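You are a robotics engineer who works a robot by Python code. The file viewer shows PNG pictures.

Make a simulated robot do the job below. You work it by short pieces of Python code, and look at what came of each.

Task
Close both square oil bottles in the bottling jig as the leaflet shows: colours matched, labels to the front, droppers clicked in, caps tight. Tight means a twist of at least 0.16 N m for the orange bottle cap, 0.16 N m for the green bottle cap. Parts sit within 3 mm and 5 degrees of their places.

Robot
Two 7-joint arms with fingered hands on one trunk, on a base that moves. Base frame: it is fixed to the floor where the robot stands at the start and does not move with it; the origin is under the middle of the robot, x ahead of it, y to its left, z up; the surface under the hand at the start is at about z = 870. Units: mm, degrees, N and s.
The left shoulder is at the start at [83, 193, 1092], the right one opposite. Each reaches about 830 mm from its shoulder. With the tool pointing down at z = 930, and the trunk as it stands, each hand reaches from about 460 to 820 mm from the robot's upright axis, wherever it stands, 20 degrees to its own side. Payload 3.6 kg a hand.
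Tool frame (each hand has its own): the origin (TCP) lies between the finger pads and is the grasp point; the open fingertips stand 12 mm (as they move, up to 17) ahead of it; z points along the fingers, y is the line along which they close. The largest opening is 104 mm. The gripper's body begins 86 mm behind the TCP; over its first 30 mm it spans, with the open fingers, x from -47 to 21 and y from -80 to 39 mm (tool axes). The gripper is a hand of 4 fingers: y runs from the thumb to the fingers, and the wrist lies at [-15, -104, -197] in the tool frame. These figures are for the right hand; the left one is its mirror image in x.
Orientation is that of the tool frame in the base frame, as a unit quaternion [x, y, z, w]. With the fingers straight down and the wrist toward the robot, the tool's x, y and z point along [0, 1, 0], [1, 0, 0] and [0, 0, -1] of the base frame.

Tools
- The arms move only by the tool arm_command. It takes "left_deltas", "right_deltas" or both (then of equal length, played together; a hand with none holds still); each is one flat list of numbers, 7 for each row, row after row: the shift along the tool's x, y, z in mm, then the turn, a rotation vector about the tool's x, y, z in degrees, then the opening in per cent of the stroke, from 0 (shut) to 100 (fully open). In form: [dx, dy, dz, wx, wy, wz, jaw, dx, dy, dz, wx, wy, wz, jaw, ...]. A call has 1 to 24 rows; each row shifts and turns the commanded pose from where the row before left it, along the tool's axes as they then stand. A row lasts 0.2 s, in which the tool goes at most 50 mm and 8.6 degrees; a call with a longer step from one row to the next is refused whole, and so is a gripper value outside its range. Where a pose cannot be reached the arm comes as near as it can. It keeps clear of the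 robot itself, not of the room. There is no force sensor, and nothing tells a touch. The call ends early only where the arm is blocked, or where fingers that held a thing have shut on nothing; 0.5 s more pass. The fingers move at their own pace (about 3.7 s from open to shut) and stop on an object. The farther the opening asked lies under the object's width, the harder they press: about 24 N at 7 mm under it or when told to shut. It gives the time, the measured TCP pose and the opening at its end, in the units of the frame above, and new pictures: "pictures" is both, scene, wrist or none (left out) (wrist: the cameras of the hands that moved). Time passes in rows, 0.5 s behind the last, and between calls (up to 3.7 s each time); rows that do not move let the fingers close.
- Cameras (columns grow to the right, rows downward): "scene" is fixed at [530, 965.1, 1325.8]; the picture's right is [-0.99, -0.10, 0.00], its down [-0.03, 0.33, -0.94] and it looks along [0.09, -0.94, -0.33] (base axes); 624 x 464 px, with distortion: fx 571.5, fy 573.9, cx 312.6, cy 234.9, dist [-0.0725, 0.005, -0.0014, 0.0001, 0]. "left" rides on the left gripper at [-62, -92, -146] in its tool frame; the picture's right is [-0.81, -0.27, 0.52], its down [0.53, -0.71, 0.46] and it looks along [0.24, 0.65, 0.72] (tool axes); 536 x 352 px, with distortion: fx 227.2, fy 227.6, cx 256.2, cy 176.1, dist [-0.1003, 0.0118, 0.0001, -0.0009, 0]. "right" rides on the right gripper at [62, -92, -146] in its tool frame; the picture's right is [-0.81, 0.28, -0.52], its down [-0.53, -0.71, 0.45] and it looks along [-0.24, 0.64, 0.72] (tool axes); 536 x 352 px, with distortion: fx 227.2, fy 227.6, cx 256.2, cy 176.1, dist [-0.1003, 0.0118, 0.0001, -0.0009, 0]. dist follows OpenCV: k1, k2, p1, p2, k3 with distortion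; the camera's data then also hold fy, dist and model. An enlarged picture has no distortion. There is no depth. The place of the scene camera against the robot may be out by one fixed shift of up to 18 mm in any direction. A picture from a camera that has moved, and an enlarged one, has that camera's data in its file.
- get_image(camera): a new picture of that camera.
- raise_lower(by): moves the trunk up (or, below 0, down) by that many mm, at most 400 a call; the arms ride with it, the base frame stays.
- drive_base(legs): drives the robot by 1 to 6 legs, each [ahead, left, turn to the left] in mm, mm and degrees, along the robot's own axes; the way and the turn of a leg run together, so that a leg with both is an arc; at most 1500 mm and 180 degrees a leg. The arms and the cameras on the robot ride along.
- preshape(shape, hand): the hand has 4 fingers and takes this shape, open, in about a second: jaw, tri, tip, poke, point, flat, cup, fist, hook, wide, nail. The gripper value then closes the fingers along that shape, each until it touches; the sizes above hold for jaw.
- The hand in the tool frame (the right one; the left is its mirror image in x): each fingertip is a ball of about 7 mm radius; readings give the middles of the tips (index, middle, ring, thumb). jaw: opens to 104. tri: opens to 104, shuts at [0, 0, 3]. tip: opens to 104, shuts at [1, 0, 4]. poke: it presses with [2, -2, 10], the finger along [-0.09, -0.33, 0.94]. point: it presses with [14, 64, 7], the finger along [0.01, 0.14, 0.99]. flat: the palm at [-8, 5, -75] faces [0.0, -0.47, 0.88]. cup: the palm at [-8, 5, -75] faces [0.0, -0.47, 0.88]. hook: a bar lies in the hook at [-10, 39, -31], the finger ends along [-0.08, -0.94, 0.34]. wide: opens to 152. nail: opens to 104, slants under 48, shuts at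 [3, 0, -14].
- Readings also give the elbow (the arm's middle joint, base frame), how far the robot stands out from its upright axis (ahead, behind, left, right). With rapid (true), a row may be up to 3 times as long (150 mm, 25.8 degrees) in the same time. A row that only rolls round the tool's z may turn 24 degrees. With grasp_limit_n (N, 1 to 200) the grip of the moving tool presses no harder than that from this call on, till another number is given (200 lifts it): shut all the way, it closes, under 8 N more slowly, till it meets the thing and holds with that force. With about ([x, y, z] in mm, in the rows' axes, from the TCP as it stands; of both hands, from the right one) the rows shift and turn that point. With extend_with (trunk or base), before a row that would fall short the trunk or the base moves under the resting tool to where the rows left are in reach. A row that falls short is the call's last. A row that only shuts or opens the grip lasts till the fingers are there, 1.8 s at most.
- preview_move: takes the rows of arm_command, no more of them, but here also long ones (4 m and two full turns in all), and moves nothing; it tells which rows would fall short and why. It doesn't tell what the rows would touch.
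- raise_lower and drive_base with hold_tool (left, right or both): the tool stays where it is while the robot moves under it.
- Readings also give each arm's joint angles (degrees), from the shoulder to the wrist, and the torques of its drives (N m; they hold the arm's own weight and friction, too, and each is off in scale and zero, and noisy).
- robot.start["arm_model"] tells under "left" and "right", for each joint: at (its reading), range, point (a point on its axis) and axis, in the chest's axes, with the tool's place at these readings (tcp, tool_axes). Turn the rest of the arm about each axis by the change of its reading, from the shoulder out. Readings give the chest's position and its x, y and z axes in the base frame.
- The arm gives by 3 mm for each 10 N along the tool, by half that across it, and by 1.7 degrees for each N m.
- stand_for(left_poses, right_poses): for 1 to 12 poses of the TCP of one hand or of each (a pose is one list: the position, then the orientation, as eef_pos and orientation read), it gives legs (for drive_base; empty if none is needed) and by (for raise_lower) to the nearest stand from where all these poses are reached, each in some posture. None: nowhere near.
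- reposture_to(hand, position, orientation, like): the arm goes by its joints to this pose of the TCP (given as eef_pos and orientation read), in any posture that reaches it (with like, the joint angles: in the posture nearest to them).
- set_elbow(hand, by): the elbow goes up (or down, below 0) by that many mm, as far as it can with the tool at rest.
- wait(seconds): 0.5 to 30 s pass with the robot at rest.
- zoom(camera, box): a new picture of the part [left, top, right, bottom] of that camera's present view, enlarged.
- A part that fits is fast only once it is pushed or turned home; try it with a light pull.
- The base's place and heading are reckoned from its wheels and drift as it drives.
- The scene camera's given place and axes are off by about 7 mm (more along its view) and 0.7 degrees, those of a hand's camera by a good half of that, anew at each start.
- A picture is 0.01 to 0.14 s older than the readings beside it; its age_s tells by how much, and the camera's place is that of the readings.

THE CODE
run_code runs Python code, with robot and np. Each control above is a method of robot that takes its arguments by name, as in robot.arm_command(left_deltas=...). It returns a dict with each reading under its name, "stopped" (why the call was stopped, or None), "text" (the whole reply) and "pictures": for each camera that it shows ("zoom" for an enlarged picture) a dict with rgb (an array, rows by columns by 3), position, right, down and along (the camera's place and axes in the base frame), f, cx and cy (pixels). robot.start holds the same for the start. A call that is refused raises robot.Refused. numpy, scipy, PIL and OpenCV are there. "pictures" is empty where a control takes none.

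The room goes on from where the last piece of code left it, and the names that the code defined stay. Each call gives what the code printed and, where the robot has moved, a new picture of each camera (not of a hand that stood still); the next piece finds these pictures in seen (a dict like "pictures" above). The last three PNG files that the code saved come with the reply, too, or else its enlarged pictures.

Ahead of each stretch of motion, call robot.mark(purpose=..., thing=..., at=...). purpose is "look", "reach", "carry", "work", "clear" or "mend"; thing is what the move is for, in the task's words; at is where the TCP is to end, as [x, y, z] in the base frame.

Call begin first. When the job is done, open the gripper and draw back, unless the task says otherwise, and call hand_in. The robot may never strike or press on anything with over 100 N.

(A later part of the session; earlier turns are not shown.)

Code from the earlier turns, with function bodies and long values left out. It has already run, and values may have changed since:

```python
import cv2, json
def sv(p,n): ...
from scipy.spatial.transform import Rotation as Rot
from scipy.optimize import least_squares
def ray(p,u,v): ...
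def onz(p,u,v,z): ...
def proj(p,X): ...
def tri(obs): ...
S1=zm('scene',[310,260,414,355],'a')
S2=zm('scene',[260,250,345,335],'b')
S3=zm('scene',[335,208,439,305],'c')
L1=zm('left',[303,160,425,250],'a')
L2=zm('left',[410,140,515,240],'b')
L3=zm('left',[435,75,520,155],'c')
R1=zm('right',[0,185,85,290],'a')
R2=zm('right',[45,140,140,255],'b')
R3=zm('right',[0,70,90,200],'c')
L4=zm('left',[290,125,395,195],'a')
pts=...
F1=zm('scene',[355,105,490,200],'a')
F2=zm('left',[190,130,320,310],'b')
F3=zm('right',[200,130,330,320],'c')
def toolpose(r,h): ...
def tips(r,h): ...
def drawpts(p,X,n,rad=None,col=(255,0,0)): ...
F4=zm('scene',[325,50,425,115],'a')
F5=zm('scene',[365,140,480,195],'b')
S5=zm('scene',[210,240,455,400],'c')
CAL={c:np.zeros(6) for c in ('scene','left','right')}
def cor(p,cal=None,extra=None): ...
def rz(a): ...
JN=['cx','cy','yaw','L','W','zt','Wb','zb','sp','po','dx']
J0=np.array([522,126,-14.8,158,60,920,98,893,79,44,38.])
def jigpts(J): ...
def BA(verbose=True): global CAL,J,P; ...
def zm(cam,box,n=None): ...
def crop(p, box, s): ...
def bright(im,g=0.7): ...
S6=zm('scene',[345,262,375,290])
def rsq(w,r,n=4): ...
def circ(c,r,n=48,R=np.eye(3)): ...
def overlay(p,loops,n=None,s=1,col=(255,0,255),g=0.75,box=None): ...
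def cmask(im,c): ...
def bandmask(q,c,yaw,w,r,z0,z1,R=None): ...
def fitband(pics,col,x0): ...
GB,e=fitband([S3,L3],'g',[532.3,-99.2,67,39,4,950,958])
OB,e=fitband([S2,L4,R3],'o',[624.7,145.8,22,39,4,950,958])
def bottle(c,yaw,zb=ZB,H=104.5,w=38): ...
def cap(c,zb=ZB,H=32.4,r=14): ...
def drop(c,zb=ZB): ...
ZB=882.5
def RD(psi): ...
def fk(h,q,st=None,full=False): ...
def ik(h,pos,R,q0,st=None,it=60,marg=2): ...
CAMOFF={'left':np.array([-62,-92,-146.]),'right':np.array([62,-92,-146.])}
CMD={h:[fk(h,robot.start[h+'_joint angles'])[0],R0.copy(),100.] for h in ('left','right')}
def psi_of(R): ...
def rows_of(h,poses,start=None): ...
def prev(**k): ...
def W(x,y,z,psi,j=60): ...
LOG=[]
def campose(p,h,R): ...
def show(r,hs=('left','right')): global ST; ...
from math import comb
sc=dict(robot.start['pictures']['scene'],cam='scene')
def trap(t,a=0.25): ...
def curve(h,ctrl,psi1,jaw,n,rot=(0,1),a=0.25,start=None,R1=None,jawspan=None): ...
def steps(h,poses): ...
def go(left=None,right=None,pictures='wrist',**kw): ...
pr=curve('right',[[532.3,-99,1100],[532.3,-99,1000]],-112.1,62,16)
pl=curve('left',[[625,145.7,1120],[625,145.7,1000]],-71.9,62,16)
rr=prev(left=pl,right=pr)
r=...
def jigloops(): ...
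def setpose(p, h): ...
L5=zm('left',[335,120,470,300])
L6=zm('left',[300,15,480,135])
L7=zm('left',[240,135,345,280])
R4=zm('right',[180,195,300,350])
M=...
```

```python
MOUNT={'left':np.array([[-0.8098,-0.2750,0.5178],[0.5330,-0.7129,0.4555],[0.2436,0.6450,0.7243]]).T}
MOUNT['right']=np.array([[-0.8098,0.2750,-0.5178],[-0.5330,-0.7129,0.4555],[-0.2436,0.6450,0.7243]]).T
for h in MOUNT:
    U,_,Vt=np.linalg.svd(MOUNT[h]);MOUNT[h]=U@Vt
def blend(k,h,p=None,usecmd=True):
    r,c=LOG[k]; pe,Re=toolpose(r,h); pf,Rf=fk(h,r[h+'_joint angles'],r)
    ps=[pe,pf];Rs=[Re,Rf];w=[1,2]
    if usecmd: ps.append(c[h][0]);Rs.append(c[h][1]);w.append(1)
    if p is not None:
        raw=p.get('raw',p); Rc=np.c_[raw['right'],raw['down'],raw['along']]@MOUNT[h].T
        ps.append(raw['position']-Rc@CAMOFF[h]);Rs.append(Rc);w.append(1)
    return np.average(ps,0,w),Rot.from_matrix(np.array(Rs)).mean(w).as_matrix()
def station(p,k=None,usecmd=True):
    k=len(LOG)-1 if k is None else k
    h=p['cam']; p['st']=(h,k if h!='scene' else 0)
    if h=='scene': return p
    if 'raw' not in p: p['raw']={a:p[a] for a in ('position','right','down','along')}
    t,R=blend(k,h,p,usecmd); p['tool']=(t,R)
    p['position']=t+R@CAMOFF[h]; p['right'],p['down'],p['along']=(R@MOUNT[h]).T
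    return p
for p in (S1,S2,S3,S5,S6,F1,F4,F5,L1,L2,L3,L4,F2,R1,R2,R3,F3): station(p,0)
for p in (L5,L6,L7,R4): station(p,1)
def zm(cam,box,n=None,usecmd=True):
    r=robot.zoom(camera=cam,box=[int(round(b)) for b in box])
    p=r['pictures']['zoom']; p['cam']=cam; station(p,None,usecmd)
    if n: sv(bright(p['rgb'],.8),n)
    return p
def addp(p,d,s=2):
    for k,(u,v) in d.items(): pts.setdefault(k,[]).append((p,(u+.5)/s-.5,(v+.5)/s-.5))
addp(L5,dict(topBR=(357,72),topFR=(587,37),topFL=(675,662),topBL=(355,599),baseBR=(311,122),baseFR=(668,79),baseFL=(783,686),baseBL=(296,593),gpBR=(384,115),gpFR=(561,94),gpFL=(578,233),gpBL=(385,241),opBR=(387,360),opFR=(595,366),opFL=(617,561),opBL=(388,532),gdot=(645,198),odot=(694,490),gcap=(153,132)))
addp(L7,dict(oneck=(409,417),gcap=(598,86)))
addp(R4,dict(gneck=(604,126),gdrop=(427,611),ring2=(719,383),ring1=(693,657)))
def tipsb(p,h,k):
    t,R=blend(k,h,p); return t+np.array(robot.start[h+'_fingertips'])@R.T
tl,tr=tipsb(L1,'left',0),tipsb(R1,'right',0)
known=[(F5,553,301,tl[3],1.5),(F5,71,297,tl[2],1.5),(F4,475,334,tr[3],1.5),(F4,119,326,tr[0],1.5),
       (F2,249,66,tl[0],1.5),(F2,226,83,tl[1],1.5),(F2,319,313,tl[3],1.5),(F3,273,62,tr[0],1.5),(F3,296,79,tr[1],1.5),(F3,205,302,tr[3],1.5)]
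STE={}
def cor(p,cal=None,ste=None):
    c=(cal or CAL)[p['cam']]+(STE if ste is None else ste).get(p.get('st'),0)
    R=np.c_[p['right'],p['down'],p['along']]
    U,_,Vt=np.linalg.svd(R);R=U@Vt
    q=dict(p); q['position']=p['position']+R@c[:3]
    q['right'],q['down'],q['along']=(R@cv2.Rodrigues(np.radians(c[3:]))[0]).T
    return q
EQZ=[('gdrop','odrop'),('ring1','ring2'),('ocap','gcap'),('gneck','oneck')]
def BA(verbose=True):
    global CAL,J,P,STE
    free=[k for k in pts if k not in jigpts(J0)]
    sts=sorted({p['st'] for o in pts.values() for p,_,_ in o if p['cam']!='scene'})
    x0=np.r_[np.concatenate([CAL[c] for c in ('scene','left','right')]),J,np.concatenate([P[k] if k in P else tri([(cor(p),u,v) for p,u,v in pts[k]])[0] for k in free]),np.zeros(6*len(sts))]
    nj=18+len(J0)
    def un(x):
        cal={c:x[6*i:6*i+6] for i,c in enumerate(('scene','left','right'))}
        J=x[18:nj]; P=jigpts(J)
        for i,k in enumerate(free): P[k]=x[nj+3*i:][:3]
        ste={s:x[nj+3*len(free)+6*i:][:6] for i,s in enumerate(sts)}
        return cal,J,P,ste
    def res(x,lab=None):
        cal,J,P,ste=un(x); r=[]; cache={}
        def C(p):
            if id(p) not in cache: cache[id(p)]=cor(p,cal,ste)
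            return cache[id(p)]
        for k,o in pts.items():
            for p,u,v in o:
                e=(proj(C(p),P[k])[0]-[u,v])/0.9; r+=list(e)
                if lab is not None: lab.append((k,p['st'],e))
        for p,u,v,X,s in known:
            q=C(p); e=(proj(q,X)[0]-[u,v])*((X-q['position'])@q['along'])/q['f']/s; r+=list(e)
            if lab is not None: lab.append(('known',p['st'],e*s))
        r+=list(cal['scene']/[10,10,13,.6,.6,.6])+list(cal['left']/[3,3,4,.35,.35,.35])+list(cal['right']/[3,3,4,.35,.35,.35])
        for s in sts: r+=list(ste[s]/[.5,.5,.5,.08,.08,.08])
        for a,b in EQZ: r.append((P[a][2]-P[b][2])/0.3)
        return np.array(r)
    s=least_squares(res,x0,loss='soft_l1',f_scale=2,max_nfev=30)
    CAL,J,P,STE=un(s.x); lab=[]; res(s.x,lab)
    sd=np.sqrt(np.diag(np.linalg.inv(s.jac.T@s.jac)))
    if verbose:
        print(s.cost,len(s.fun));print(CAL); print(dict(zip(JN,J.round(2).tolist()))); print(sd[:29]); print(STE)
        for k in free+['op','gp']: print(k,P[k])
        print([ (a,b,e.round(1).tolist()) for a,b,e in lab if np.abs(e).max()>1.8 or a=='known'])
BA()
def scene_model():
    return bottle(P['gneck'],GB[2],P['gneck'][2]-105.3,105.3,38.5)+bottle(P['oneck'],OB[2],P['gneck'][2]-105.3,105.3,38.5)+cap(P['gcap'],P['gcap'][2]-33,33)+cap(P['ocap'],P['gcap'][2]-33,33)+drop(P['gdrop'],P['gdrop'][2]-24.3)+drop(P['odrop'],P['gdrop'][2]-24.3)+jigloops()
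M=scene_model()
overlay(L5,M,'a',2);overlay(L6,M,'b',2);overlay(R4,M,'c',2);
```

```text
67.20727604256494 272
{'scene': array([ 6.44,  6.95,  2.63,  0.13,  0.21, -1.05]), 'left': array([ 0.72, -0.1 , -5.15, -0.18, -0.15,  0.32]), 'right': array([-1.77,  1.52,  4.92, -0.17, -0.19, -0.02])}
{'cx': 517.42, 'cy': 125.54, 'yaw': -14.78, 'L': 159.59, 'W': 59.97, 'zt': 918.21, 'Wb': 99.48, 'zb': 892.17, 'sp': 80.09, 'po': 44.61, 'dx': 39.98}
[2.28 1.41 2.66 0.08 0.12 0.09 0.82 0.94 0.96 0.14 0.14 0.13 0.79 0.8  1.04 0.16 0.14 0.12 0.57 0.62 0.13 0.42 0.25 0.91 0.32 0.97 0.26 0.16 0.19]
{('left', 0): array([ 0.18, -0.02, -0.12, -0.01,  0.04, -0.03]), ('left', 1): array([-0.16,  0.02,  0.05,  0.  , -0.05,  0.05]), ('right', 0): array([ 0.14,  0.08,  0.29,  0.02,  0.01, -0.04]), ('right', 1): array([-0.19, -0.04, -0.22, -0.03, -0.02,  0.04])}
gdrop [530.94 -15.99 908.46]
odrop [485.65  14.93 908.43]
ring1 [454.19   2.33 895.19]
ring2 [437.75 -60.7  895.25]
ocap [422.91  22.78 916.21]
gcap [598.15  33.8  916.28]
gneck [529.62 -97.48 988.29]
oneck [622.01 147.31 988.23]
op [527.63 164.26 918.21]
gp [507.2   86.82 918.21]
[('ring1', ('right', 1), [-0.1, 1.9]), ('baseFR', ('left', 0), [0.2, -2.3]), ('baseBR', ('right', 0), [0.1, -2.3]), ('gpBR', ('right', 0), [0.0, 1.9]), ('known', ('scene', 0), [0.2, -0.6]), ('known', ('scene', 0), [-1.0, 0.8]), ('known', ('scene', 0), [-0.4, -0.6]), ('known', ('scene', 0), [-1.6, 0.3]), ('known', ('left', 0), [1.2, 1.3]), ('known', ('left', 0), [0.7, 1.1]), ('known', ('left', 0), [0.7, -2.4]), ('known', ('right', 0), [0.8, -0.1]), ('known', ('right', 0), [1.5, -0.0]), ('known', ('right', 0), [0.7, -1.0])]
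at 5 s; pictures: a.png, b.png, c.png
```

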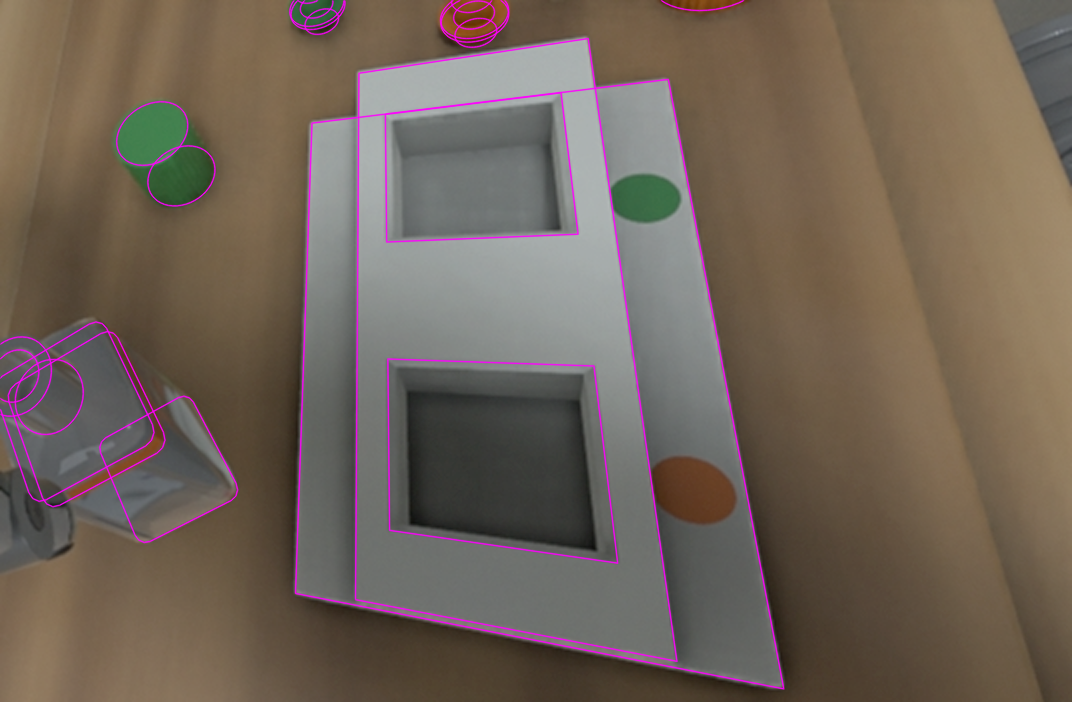

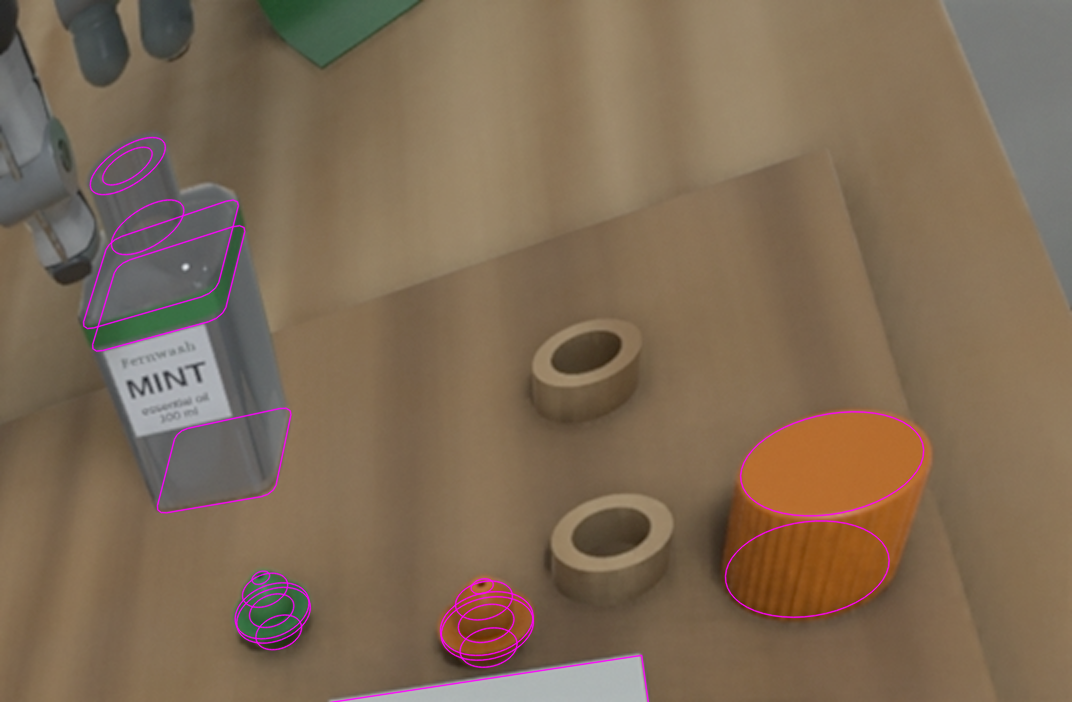

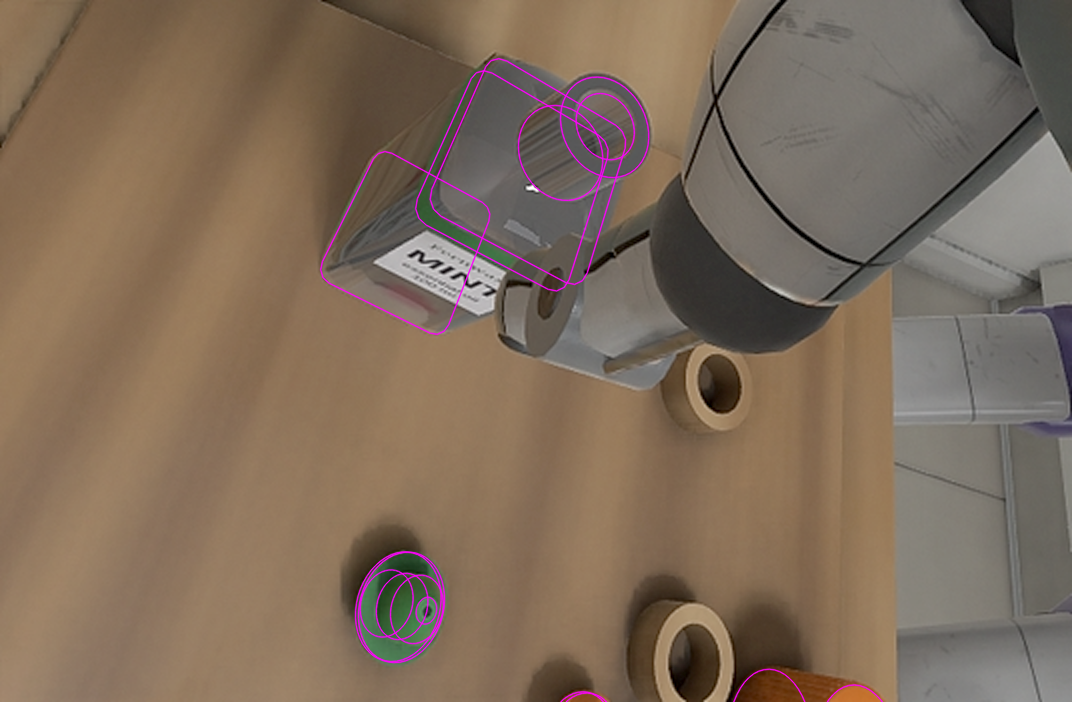

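```python
addp(L6,dict(gneck=(128,166),ring2=(587,353),ring1=(612,532),ocap=(835,464),odrop=(481,583),gdrop=(261,578)))
def hold(h,j,n=1): return [(CMD[h][0].copy(),CMD[h][1].copy(),j)]*n
def then(poses,j,n=1): return poses+[(poses[-1][0],poses[-1][1],j)]*n
g=np.r_[P['gneck'][:2],951.];o=np.r_[P['oneck'][:2],951.]
robot.mark(purpose='reach',thing='green bottle and orange bottle',at=g.round(1).tolist())
pr=then(curve('right',[g+[0,0,25],g],-112.1,50,5),25,2)
pl=then(curve('left',[o+[0,0,25],o],-71.9,50,5),25,2)
r=go(left=pl,right=pr)
L8=zm('left',[215,135,345,290]);R5=zm('right',[180,150,310,290])
M=scene_model()
overlay(L8,M,'a',2);overlay(R5,M,'b',2);
```

```text
t 8.2 stopped None chest [65.8, -0.2, 1102.9] base [0.3, -1.6, 0.2]
left cmd [622.01 147.31 951.  ] -71.9 | meas-cmd [ 0.99 -0.51  0.  ] rot [ 0.13 -0.1   0.09] w 33.1
   fk-cmd [ 0.52  0.39 -0.77] cam-cmd [0.75 1.78 0.39]
   tips [[-8.5, 24.2, 3.7], [9.3, 23.8, 4.1], [24.9, -5.9, -63.4], [0.2, -24.1, 3.1]]
   q [110.4, 34.5, -54.0, 69.0, 93.7, -84.6, -41.1] tau [14.62, 1.26, 8.54, 2.25, 0.37, 0.43, -0.04] elbow [350.2, 351.4, 1051.8]
right cmd [529.62 -97.48 951.  ] -112.1 | meas-cmd [ 0.48  0.18 -0.3 ] rot [-0.22  0.04  0.09] w 33.3
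   fk-cmd [ 0.68 -0.82  0.2 ] cam-cmd [ 1.7  -0.95  1.31]
   tips [[8.4, 24.0, 4.1], [-9.6, 24.0, 2.6], [-24.9, -6.3, -62.9], [-0.4, -24.4, 3.3]]
   q [147.8, 7.9, -119.6, 73.5, -66.7, 110.9, -13.7] tau [17.19, 1.3, 5.96, -0.71, -0.4, 0.63, -0.17] elbow [371.4, -211.9, 1210.8]
at 8 s; pictures: scene, right, left, a.png, b.png
```

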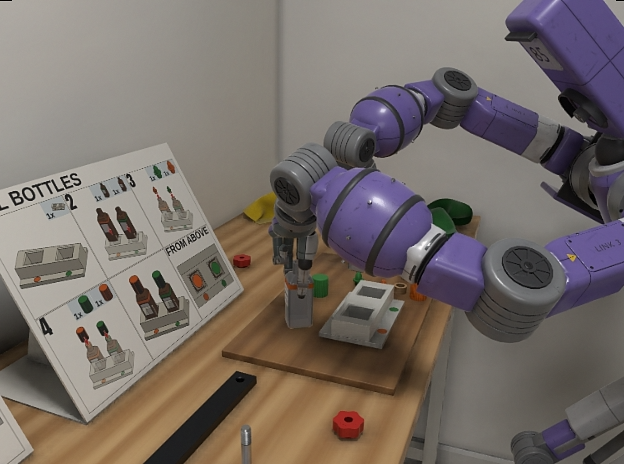

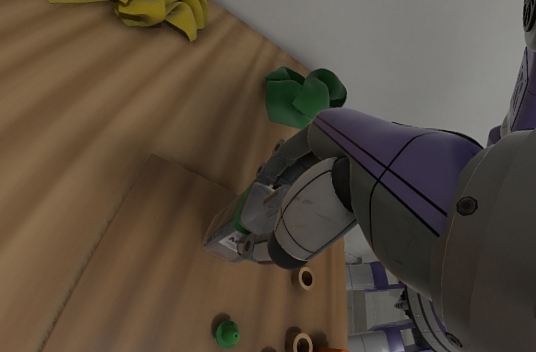

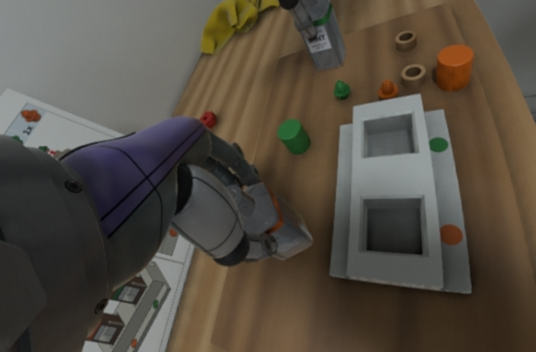

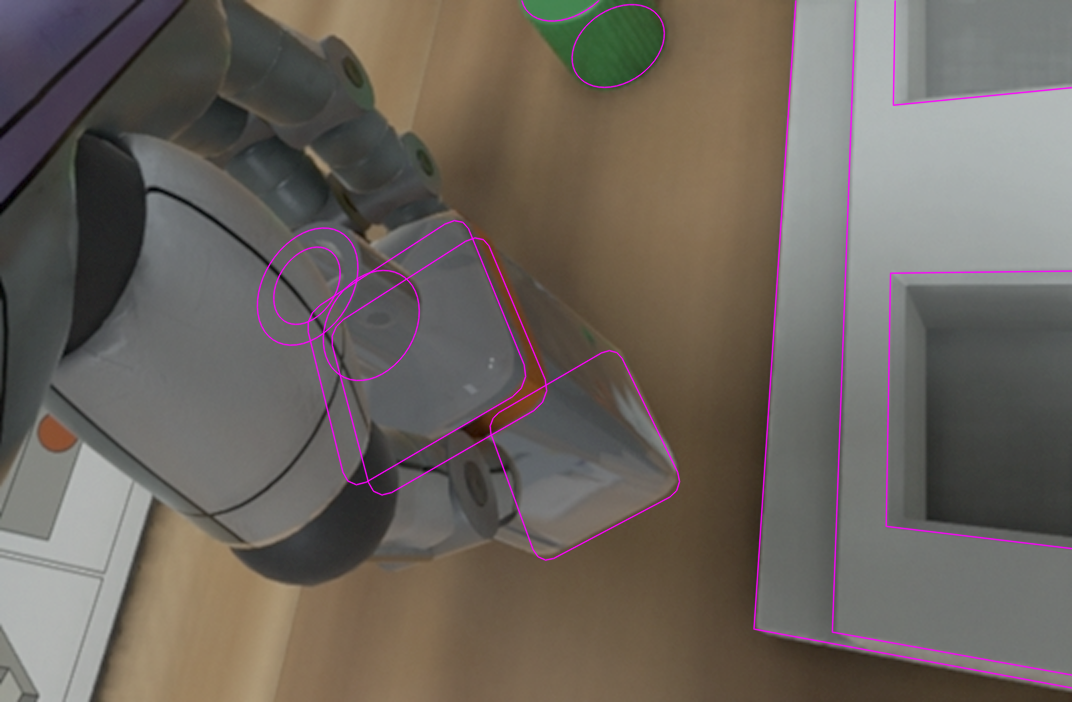

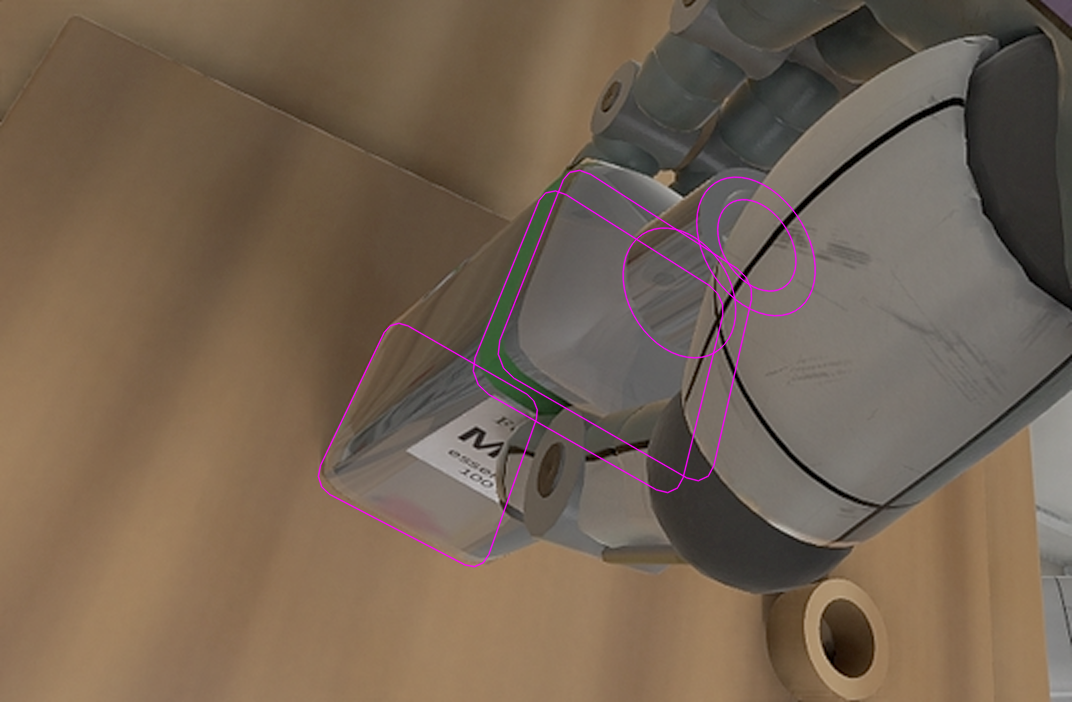

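```python
gp=np.r_[P['gp'][:2],990.]
robot.mark(purpose='carry',thing='green bottle',at=[round(gp[0],1),round(gp[1],1),960])
pr=curve('right',[g+[0,0,85],gp+[0,0,45],gp],J[2],25,16,rot=(0.08,0.95))
print(steps('right',pr))
rr=prev(right=pr)
if 'short' not in rr['text']:
    r=go(right=pr)
    L9=zm('left',[320,20,470,175]);R6=zm('right',[170,190,280,300]);S7=zm('scene',[335,255,415,325])
    Mg=bottle(gp,J[2],gp[2]-68,105.3,38.5)+jigloops()
    overlay(L9,Mg,'a',2);overlay(R6,Mg,'b',2);overlay(S7,Mg,'c',1.5);
```

```text
(np.float64(19.3), np.float64(7.94))
every row is in reach
right fingertips at the last pose, as now bent (base frame): [[533.0, 89.0, 986.0], [529.0, 72.0, 987.0], [496.0, 64.0, 1052.0], [485.0, 93.0, 986.0]]
t 11.7 stopped None chest [65.9, 0.4, 1104.3] base [0.3, -1.6, 0.2]
right cmd [507.2   86.82 990.  ] -14.8 | meas-cmd [ 0.2  -0.02 -0.4 ] rot [ 0.09  0.07 -0.01] w 33.0
   fk-cmd [-0.1  -0.03 -0.47] cam-cmd [ 0.74 -0.42  0.58]
   tips [[8.5, 24.8, 4.0], [-9.2, 24.8, 2.8], [-25.0, -4.6, -64.8], [-0.4, -24.4, 3.3]]
   q [148.8, 4.1, -99.9, 96.7, -100.8, 89.6, -73.7] tau [15.2, 2.91, 8.1, -0.2, -0.98, 0.28, -0.05] elbow [365.6, -183.3, 1225.0]
at 12 s; pictures: scene, right, a.png, b.png, c.png
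```

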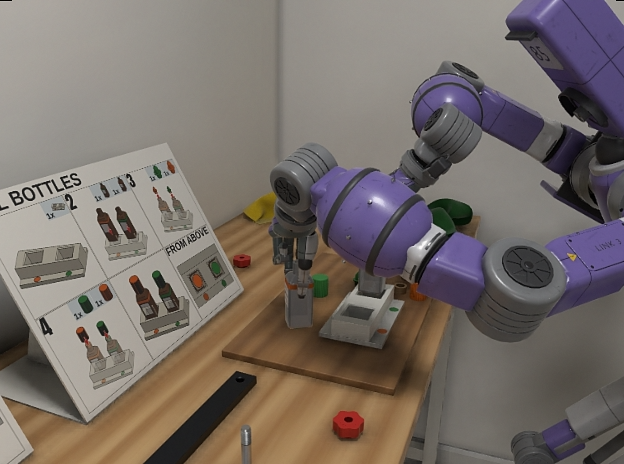

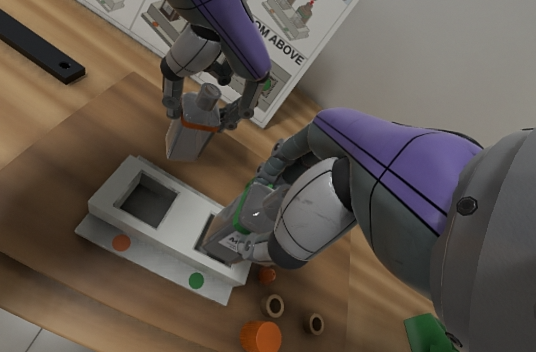

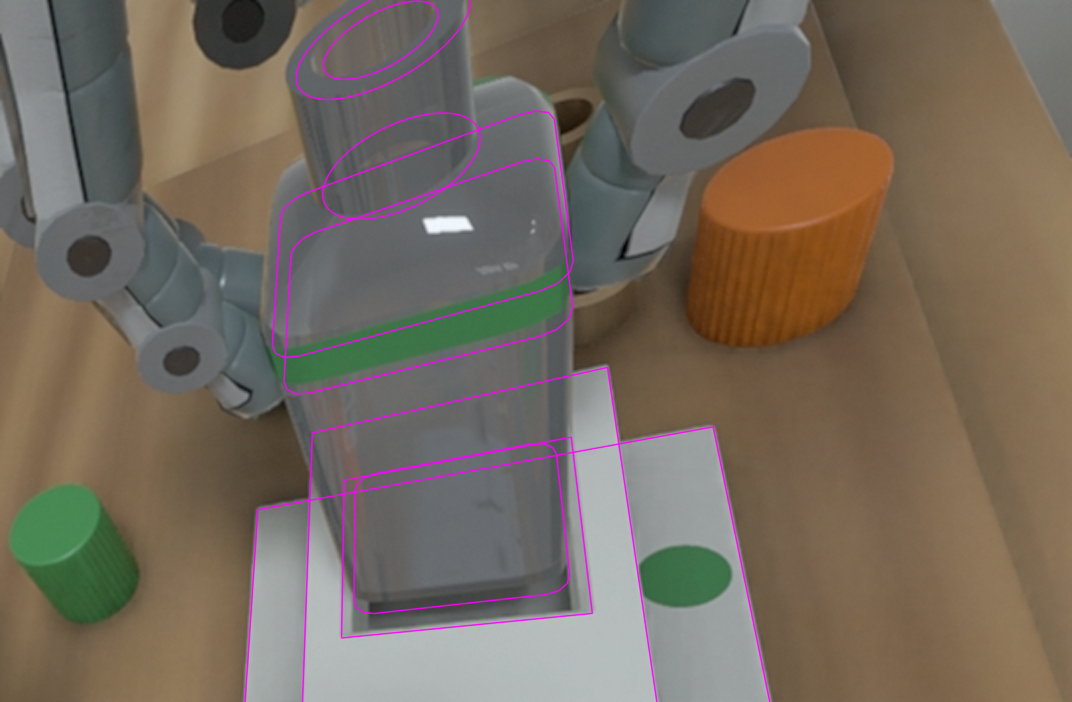

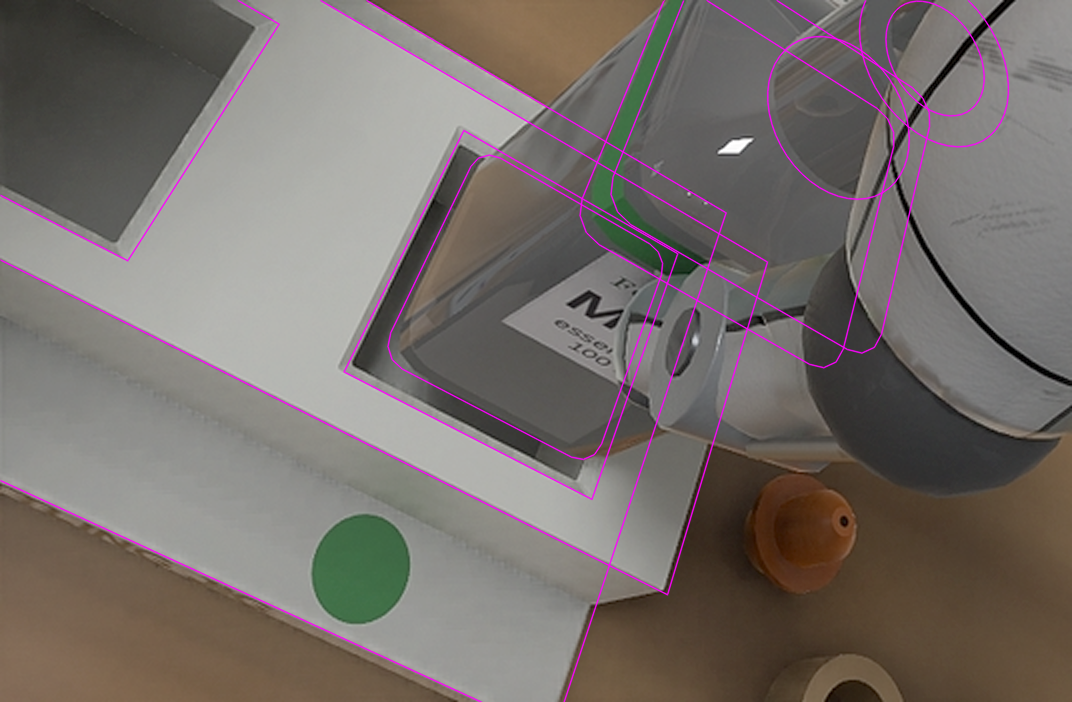

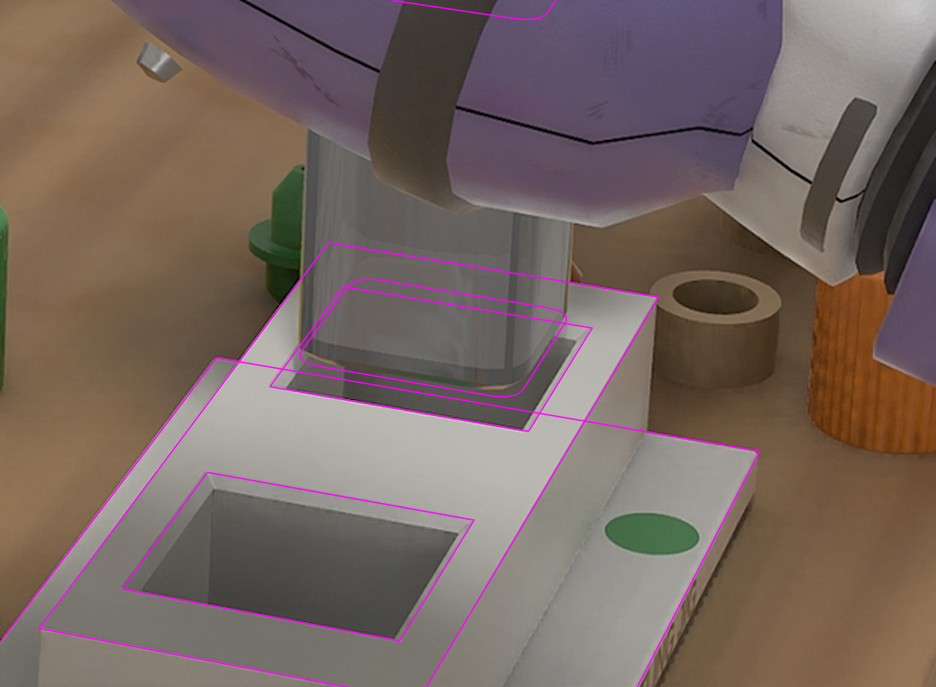

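```python
addp(R5,dict(ring2=(843,638)))
addp(R6,dict(odrop=(844,521),gdot=(361,568),gpFL=(341,369),gpBL=(461,127),gpFR=(590,496),topFR=(666,592),opFR=(124,258),opBR=(275,21)))
addp(L9,dict(topFR=(608,366),baseFR=(714,426),baseBR=(257,508),gdot=(685,576),ocap=(797,179),gcap=(56,525)))
BA()
def onplane(p,u,v,pt,n):
    o,d=ray(cor(p),u,v); return o+d*((pt-o)@n)/(d@n)
ny=rz(J[2])@[0,1,0]
for u,v in ((402,156),(548,143),(393,121),(552,102)):
    X=onplane(L5,u/2,v/2,P['gp']-19.8*ny,ny); print(rz(J[2]).T@(X-P['gp']),X[2])
```

```text
75.97907641071941 332
{'scene': array([ 5.94,  6.86,  1.59,  0.11,  0.23, -1.05]), 'left': array([ 0.8 ,  0.18, -5.25, -0.18, -0.22,  0.33]), 'right': array([-1.84,  1.59,  4.89, -0.18, -0.17, -0.  ])}
{'cx': 517.55, 'cy': 125.83, 'yaw': -14.77, 'L': 159.71, 'W': 59.99, 'zt': 918.06, 'Wb': 99.54, 'zb': 892.01, 'sp': 80.16, 'po': 44.64, 'dx': 40.05}
[2.08 1.37 2.24 0.07 0.11 0.08 0.71 0.79 0.83 0.12 0.12 0.11 0.67 0.7  0.83 0.15 0.11 0.1  0.46 0.47 0.12 0.36 0.22 0.83 0.28 0.88 0.22 0.13 0.16]
{('left', 0): array([ 0.18, -0.09, -0.15,  0.01,  0.05, -0.03]), ('left', 1): array([-0.1 ,  0.02, -0.07, -0.02, -0.04,  0.04]), ('left', 3): array([-0.05,  0.07,  0.15, -0.  , -0.01,  0.01]), ('right', 0): array([ 0.08,  0.02,  0.24,  0.03, -0.01, -0.04]), ('right', 1): array([-0.24,  0.03, -0.27, -0.04, -0.03,  0.04]), ('right', 2): array([ 0.04, -0.12,  0.05,  0.02,  0.  , -0.  ]), ('right', 3): array([ 0.07,  0.11,  0.04, -0.02,  0.02, -0.  ])}
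gdrop [531.03 -15.72 908.29]
odrop [485.73  15.16 908.29]
ring1 [454.19   2.6  895.07]
ring2 [437.74 -60.35 895.12]
ocap [422.56  23.59 916.2 ]
gcap [598.32  34.11 916.16]
gneck [529.64 -97.27 988.13]
oneck [622.22 147.6  988.1 ]
op [527.77 164.59 918.06]
gp [507.32  87.08 918.06]
[('ring1', ('right', 1), [-0.1, 1.8]), ('baseFR', ('left', 0), [0.4, -2.5]), ('baseBR', ('right', 0), [0.2, -2.3]), ('gpBR', ('right', 0), [0.1, 1.9]), ('known', ('scene', 0), [0.2, -0.6]), ('known', ('scene', 0), [-0.9, 0.8]), ('known', ('scene', 0), [-0.4, -0.5]), ('known', ('scene', 0), [-1.5, 0.3]), ('known', ('left', 0), [1.3, 1.2]), ('known', ('left', 0), [0.8, 0.9]), ('known', ('left', 0), [0.8, -2.6]), ('known', ('right', 0), [0.8, -0.1]), ('known', ('right', 0), [1.6, -0.0]), ('known', ('right', 0), [0.8, -1.0])]
[ 20.13 -19.8  -23.11] 894.9498935489933
[-19.41 -19.8  -23.56] 894.5065975756982
[ 20.12 -19.8   -1.19] 916.868272669303
[-20.23 -19.8   -0.99] 917.0741536068375
at 12 s; pictures: none, as the robot has not moved
```

```python
gp=np.r_[P['gp'][:2]+[0,0.2],960.]
r=go(right=curve('right',[gp+[0,0,26],gp],J[2],25,6))
L10=zm('left',[320,40,470,175]);R7=zm('right',[170,190,280,300])
Mg=bottle(gp,J[2],893,104.3,38.5)+jigloops()
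overlay(L10,Mg,'a',2);overlay(R7,Mg,'b',2);
```

```text
t 13.2 stopped None chest [65.8, 0.4, 1104.3] base [0.3, -1.6, 0.2]
right cmd [507.32  87.28 960.  ] -14.8 | meas-cmd [0.28 0.62 1.4 ] rot [ 0.09  0.07 -0.18] w 33.0
   fk-cmd [0.83 0.65 1.39] cam-cmd [0.68 1.01 1.88]
   tips [[8.5, 24.8, 4.0], [-9.4, 24.1, 2.7], [-25.0, -4.6, -64.8], [-0.4, -24.9, 2.4]]
   q [146.3, 3.5, -102.1, 97.7, -103.5, 88.1, -71.1] tau [14.09, 2.62, 6.75, 0.07, -0.87, 0.36, -0.07] elbow [374.0, -182.3, 1210.6]
at 13 s; pictures: scene, right, a.png, b.png
```

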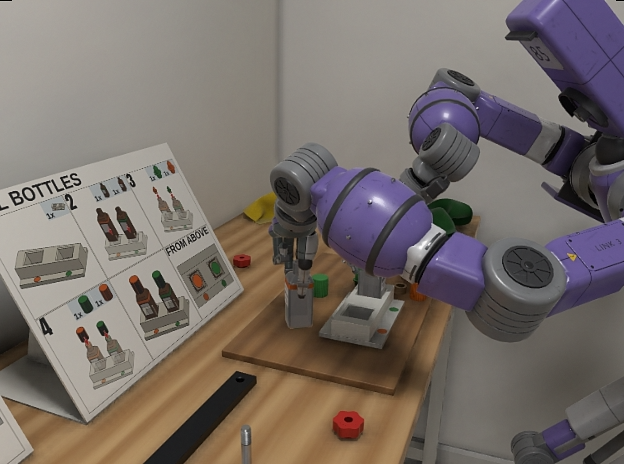

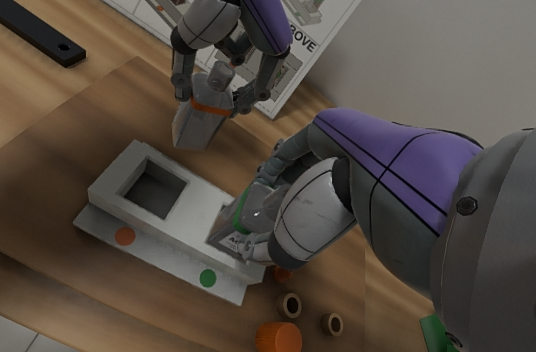

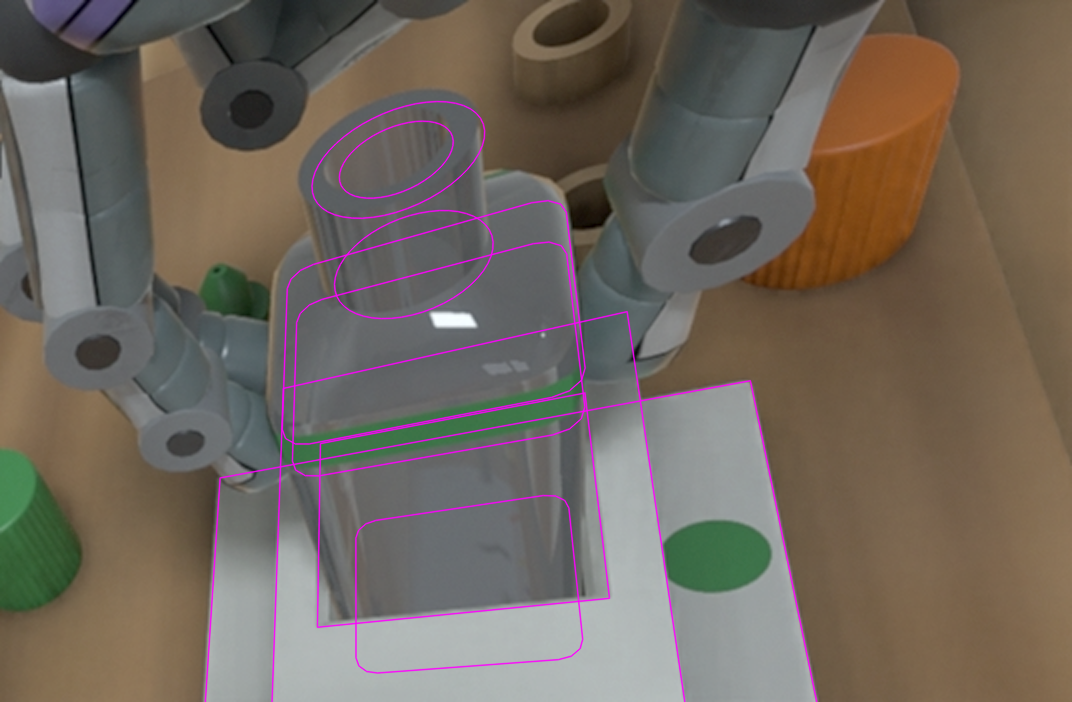

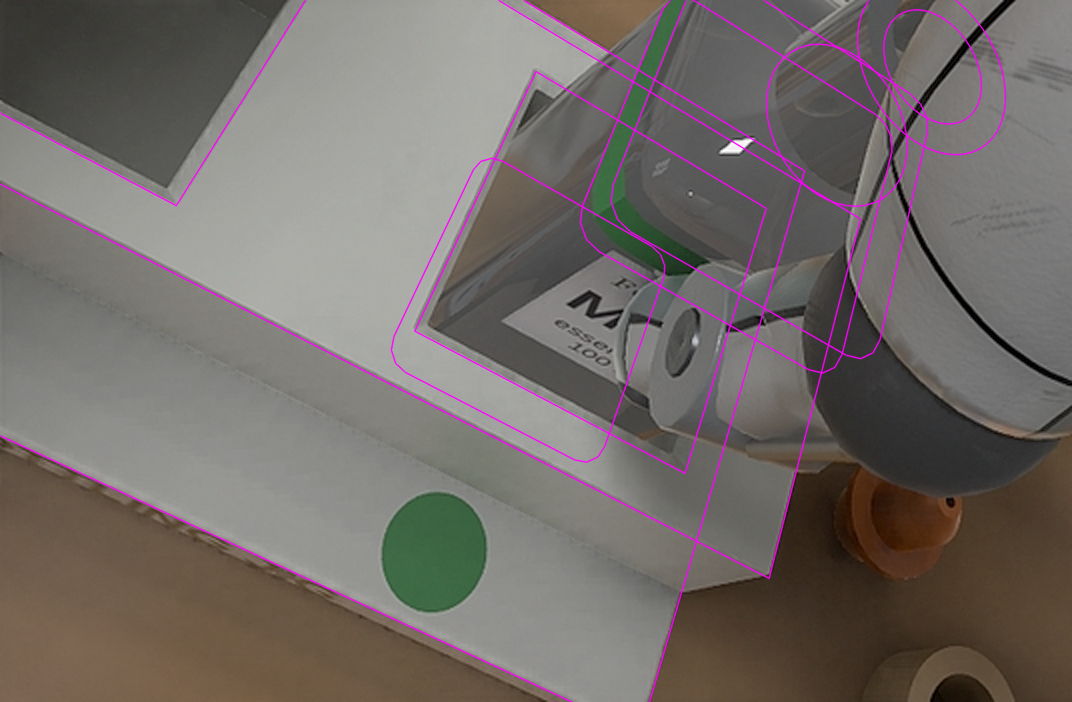

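```python
gd=np.r_[P['gdrop'][:2],925.]
robot.mark(purpose='clear',thing='green bottle',at=gd.round(1).tolist())
st=[CMD['right'][0],CMD['right'][1],62]
pr=hold('right',62)+curve('right',[gp-ny*90+[0,0,8],gd+[0,0,40],gd],20,32,11,rot=(0.35,1),start=st,jawspan=(0.45,0.6))
print(steps('right',pr))
for p,R,j in pr: print(R.T@(gp-p),j)
rr=prev(right=pr)
if 'short' not in rr['text']:
    r=go(right=pr)
    L11=zm('left',[320,40,470,175],'a');R8=zm('right',[190,160,300,270])
    overlay(R8,drop(P['gdrop'],P['gdrop'][2]-24.3),'b',2)
```

```text
(np.float64(16.5), np.float64(5.53))
[0. 0. 0.] 62
[ 2.99 -0.02  0.26] 62.0
[11.94 -0.31  1.04] 62.0
[26.63 -1.65  2.2 ] 62.0
[42.8  -4.67  3.2 ] 62.0
[58.95 -5.88  3.55] 61.09090909090909
[74.7  -5.7   2.51] 42.90909090909092
[88.93 -6.   -1.41] 32.0
[ 99.67  -5.95 -10.43] 32.0
[104.72  -1.66 -23.17] 32.0
[105.39   7.24 -32.  ] 32.0
[104.9   12.95 -35.  ] 32.0
every row is in reach
right fingertips at the last pose, as now bent (base frame): [[551.0, 1.0, 921.0], [558.0, -16.0, 922.0], [536.0, -41.0, 990.0], [508.0, -24.0, 922.0]]
t 17.1 stopped None chest [66.7, -0.4, 1102.7] base [0.3, -1.6, 0.2]
right cmd [531.03 -15.72 925.  ] 20.0 | meas-cmd [ 0.47 -0.68  0.6 ] rot [-0.07 -0.09 -0.05] w 30.1
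   fk-cmd [ 0.53 -0.68 -0.23] cam-cmd [0.65 0.37 0.91]
   tips [[8.5, 22.6, 4.2], [-7.9, 23.3, 4.5], [-24.9, -6.9, -54.3], [0.0, -24.1, 3.0]]
   q [142.2, 32.3, -106.7, 113.5, -112.9, 61.4, -109.7] tau [14.78, 1.18, 8.14, 0.34, -0.75, 0.04, -0.08] elbow [349.9, -336.8, 1176.5]
at 17 s; pictures: scene, right, a.png, b.png
```

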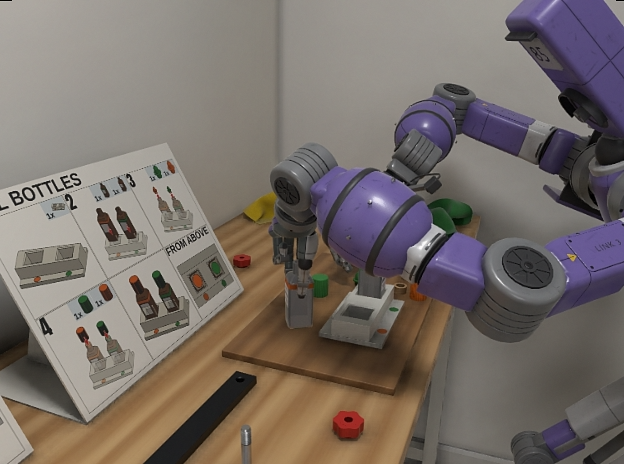

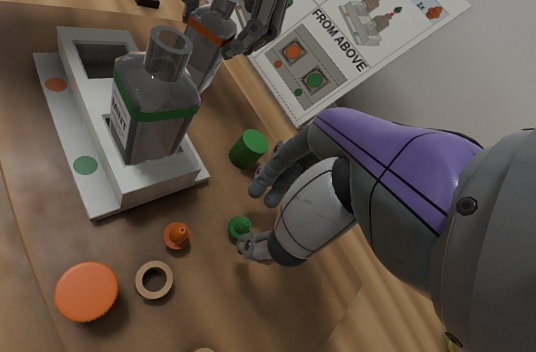

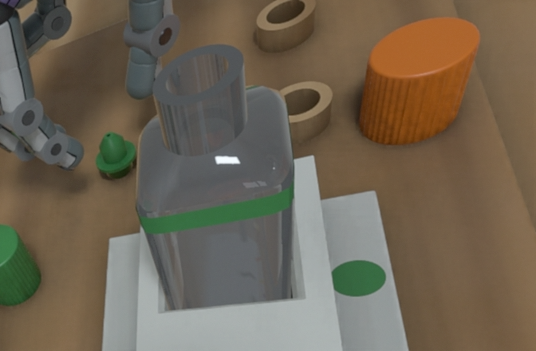

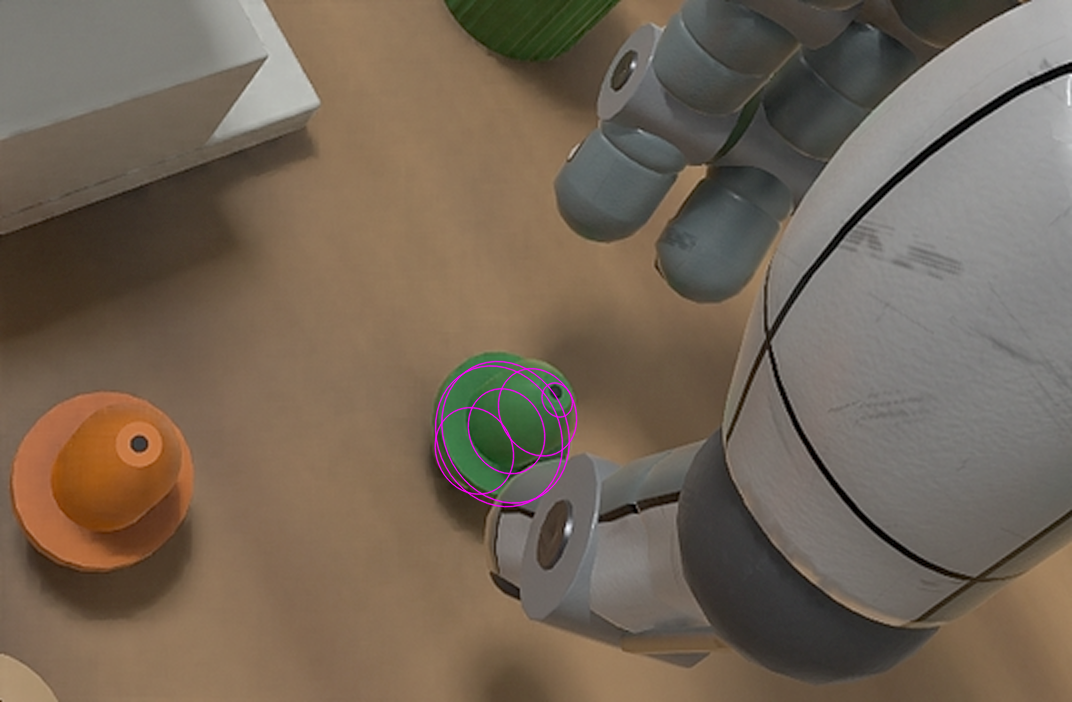

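```python
R9=zm('right',[95,15,225,130]);
op=np.r_[P['op'][:2],990.]
robot.mark(purpose='carry',thing='orange bottle',at=[round(op[0],1),round(op[1],1),960.5])
pl=curve('left',[o+[0,0,85],op+[0,0,40],op],J[2]+90,25,22,rot=(0.06,0.98))
print(steps('left',pl))
print([ (p.round().tolist()) for p,_,_ in pl])
rr=prev(left=pl)
if 'short' not in rr['text']:
    r=go(left=pl)
    L12=zm('left',[235,170,345,290]);R10=zm('right',[40,0,190,110]);S8=zm('scene',[310,235,420,335])
    Mg=bottle(op,J[2],op[2]-67.5,104.8,38.5)+jigloops()
    overlay(L12,Mg,'a',2);overlay(R10,Mg,'b',2);overlay(S8,Mg,'c',2);
```

```text
(np.float64(9.2), np.float64(8.26))
[[622.0, 147.0, 952.0], [622.0, 147.0, 954.0], [622.0, 147.0, 959.0], [621.0, 147.0, 964.0], [620.0, 148.0, 972.0], [617.0, 148.0, 980.0], [614.0, 149.0, 989.0], [609.0, 150.0, 997.0], [603.0, 151.0, 1003.0], [596.0, 152.0, 1009.0], [588.0, 154.0, 1014.0], [579.0, 155.0, 1016.0], [570.0, 157.0, 1018.0], [561.0, 158.0, 1018.0], [552.0, 160.0, 1017.0], [544.0, 162.0, 1013.0], [536.0, 163.0, 1008.0], [531.0, 164.0, 1003.0], [529.0, 164.0, 997.0], [528.0, 165.0, 993.0], [528.0, 165.0, 991.0], [528.0, 165.0, 990.0]]
every row is in reach
left fingertips at the last pose, as now bent (base frame): [[544.0, 186.0, 986.0], [527.0, 190.0, 986.0], [504.0, 167.0, 1055.0], [522.0, 141.0, 987.0]]
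t 22.0 stopped None chest [66.8, -0.5, 1102.4] base [0.3, -1.6, 0.2]
left cmd [527.77 164.59 990.  ] 75.2 | meas-cmd [0.53 0.71 0.2 ] rot [-0.11  0.01 -0.29] w 32.5
   fk-cmd [ 1.1   0.07 -0.6 ] cam-cmd [ 0.63  0.97 -1.1 ]
   tips [[-9.8, 25.1, 3.5], [9.9, 24.1, 2.9], [24.3, -3.3, -65.5], [-1.9, -25.2, 2.5]]
   q [148.8, 29.0, -106.3, 99.3, 87.5, -112.0, 137.6] tau [12.57, 0.37, 8.98, -2.78, -0.41, -0.56, 0.03] elbow [344.5, 320.4, 1208.2]
at 22 s; pictures: scene, left, a.png, b.png, c.png
```

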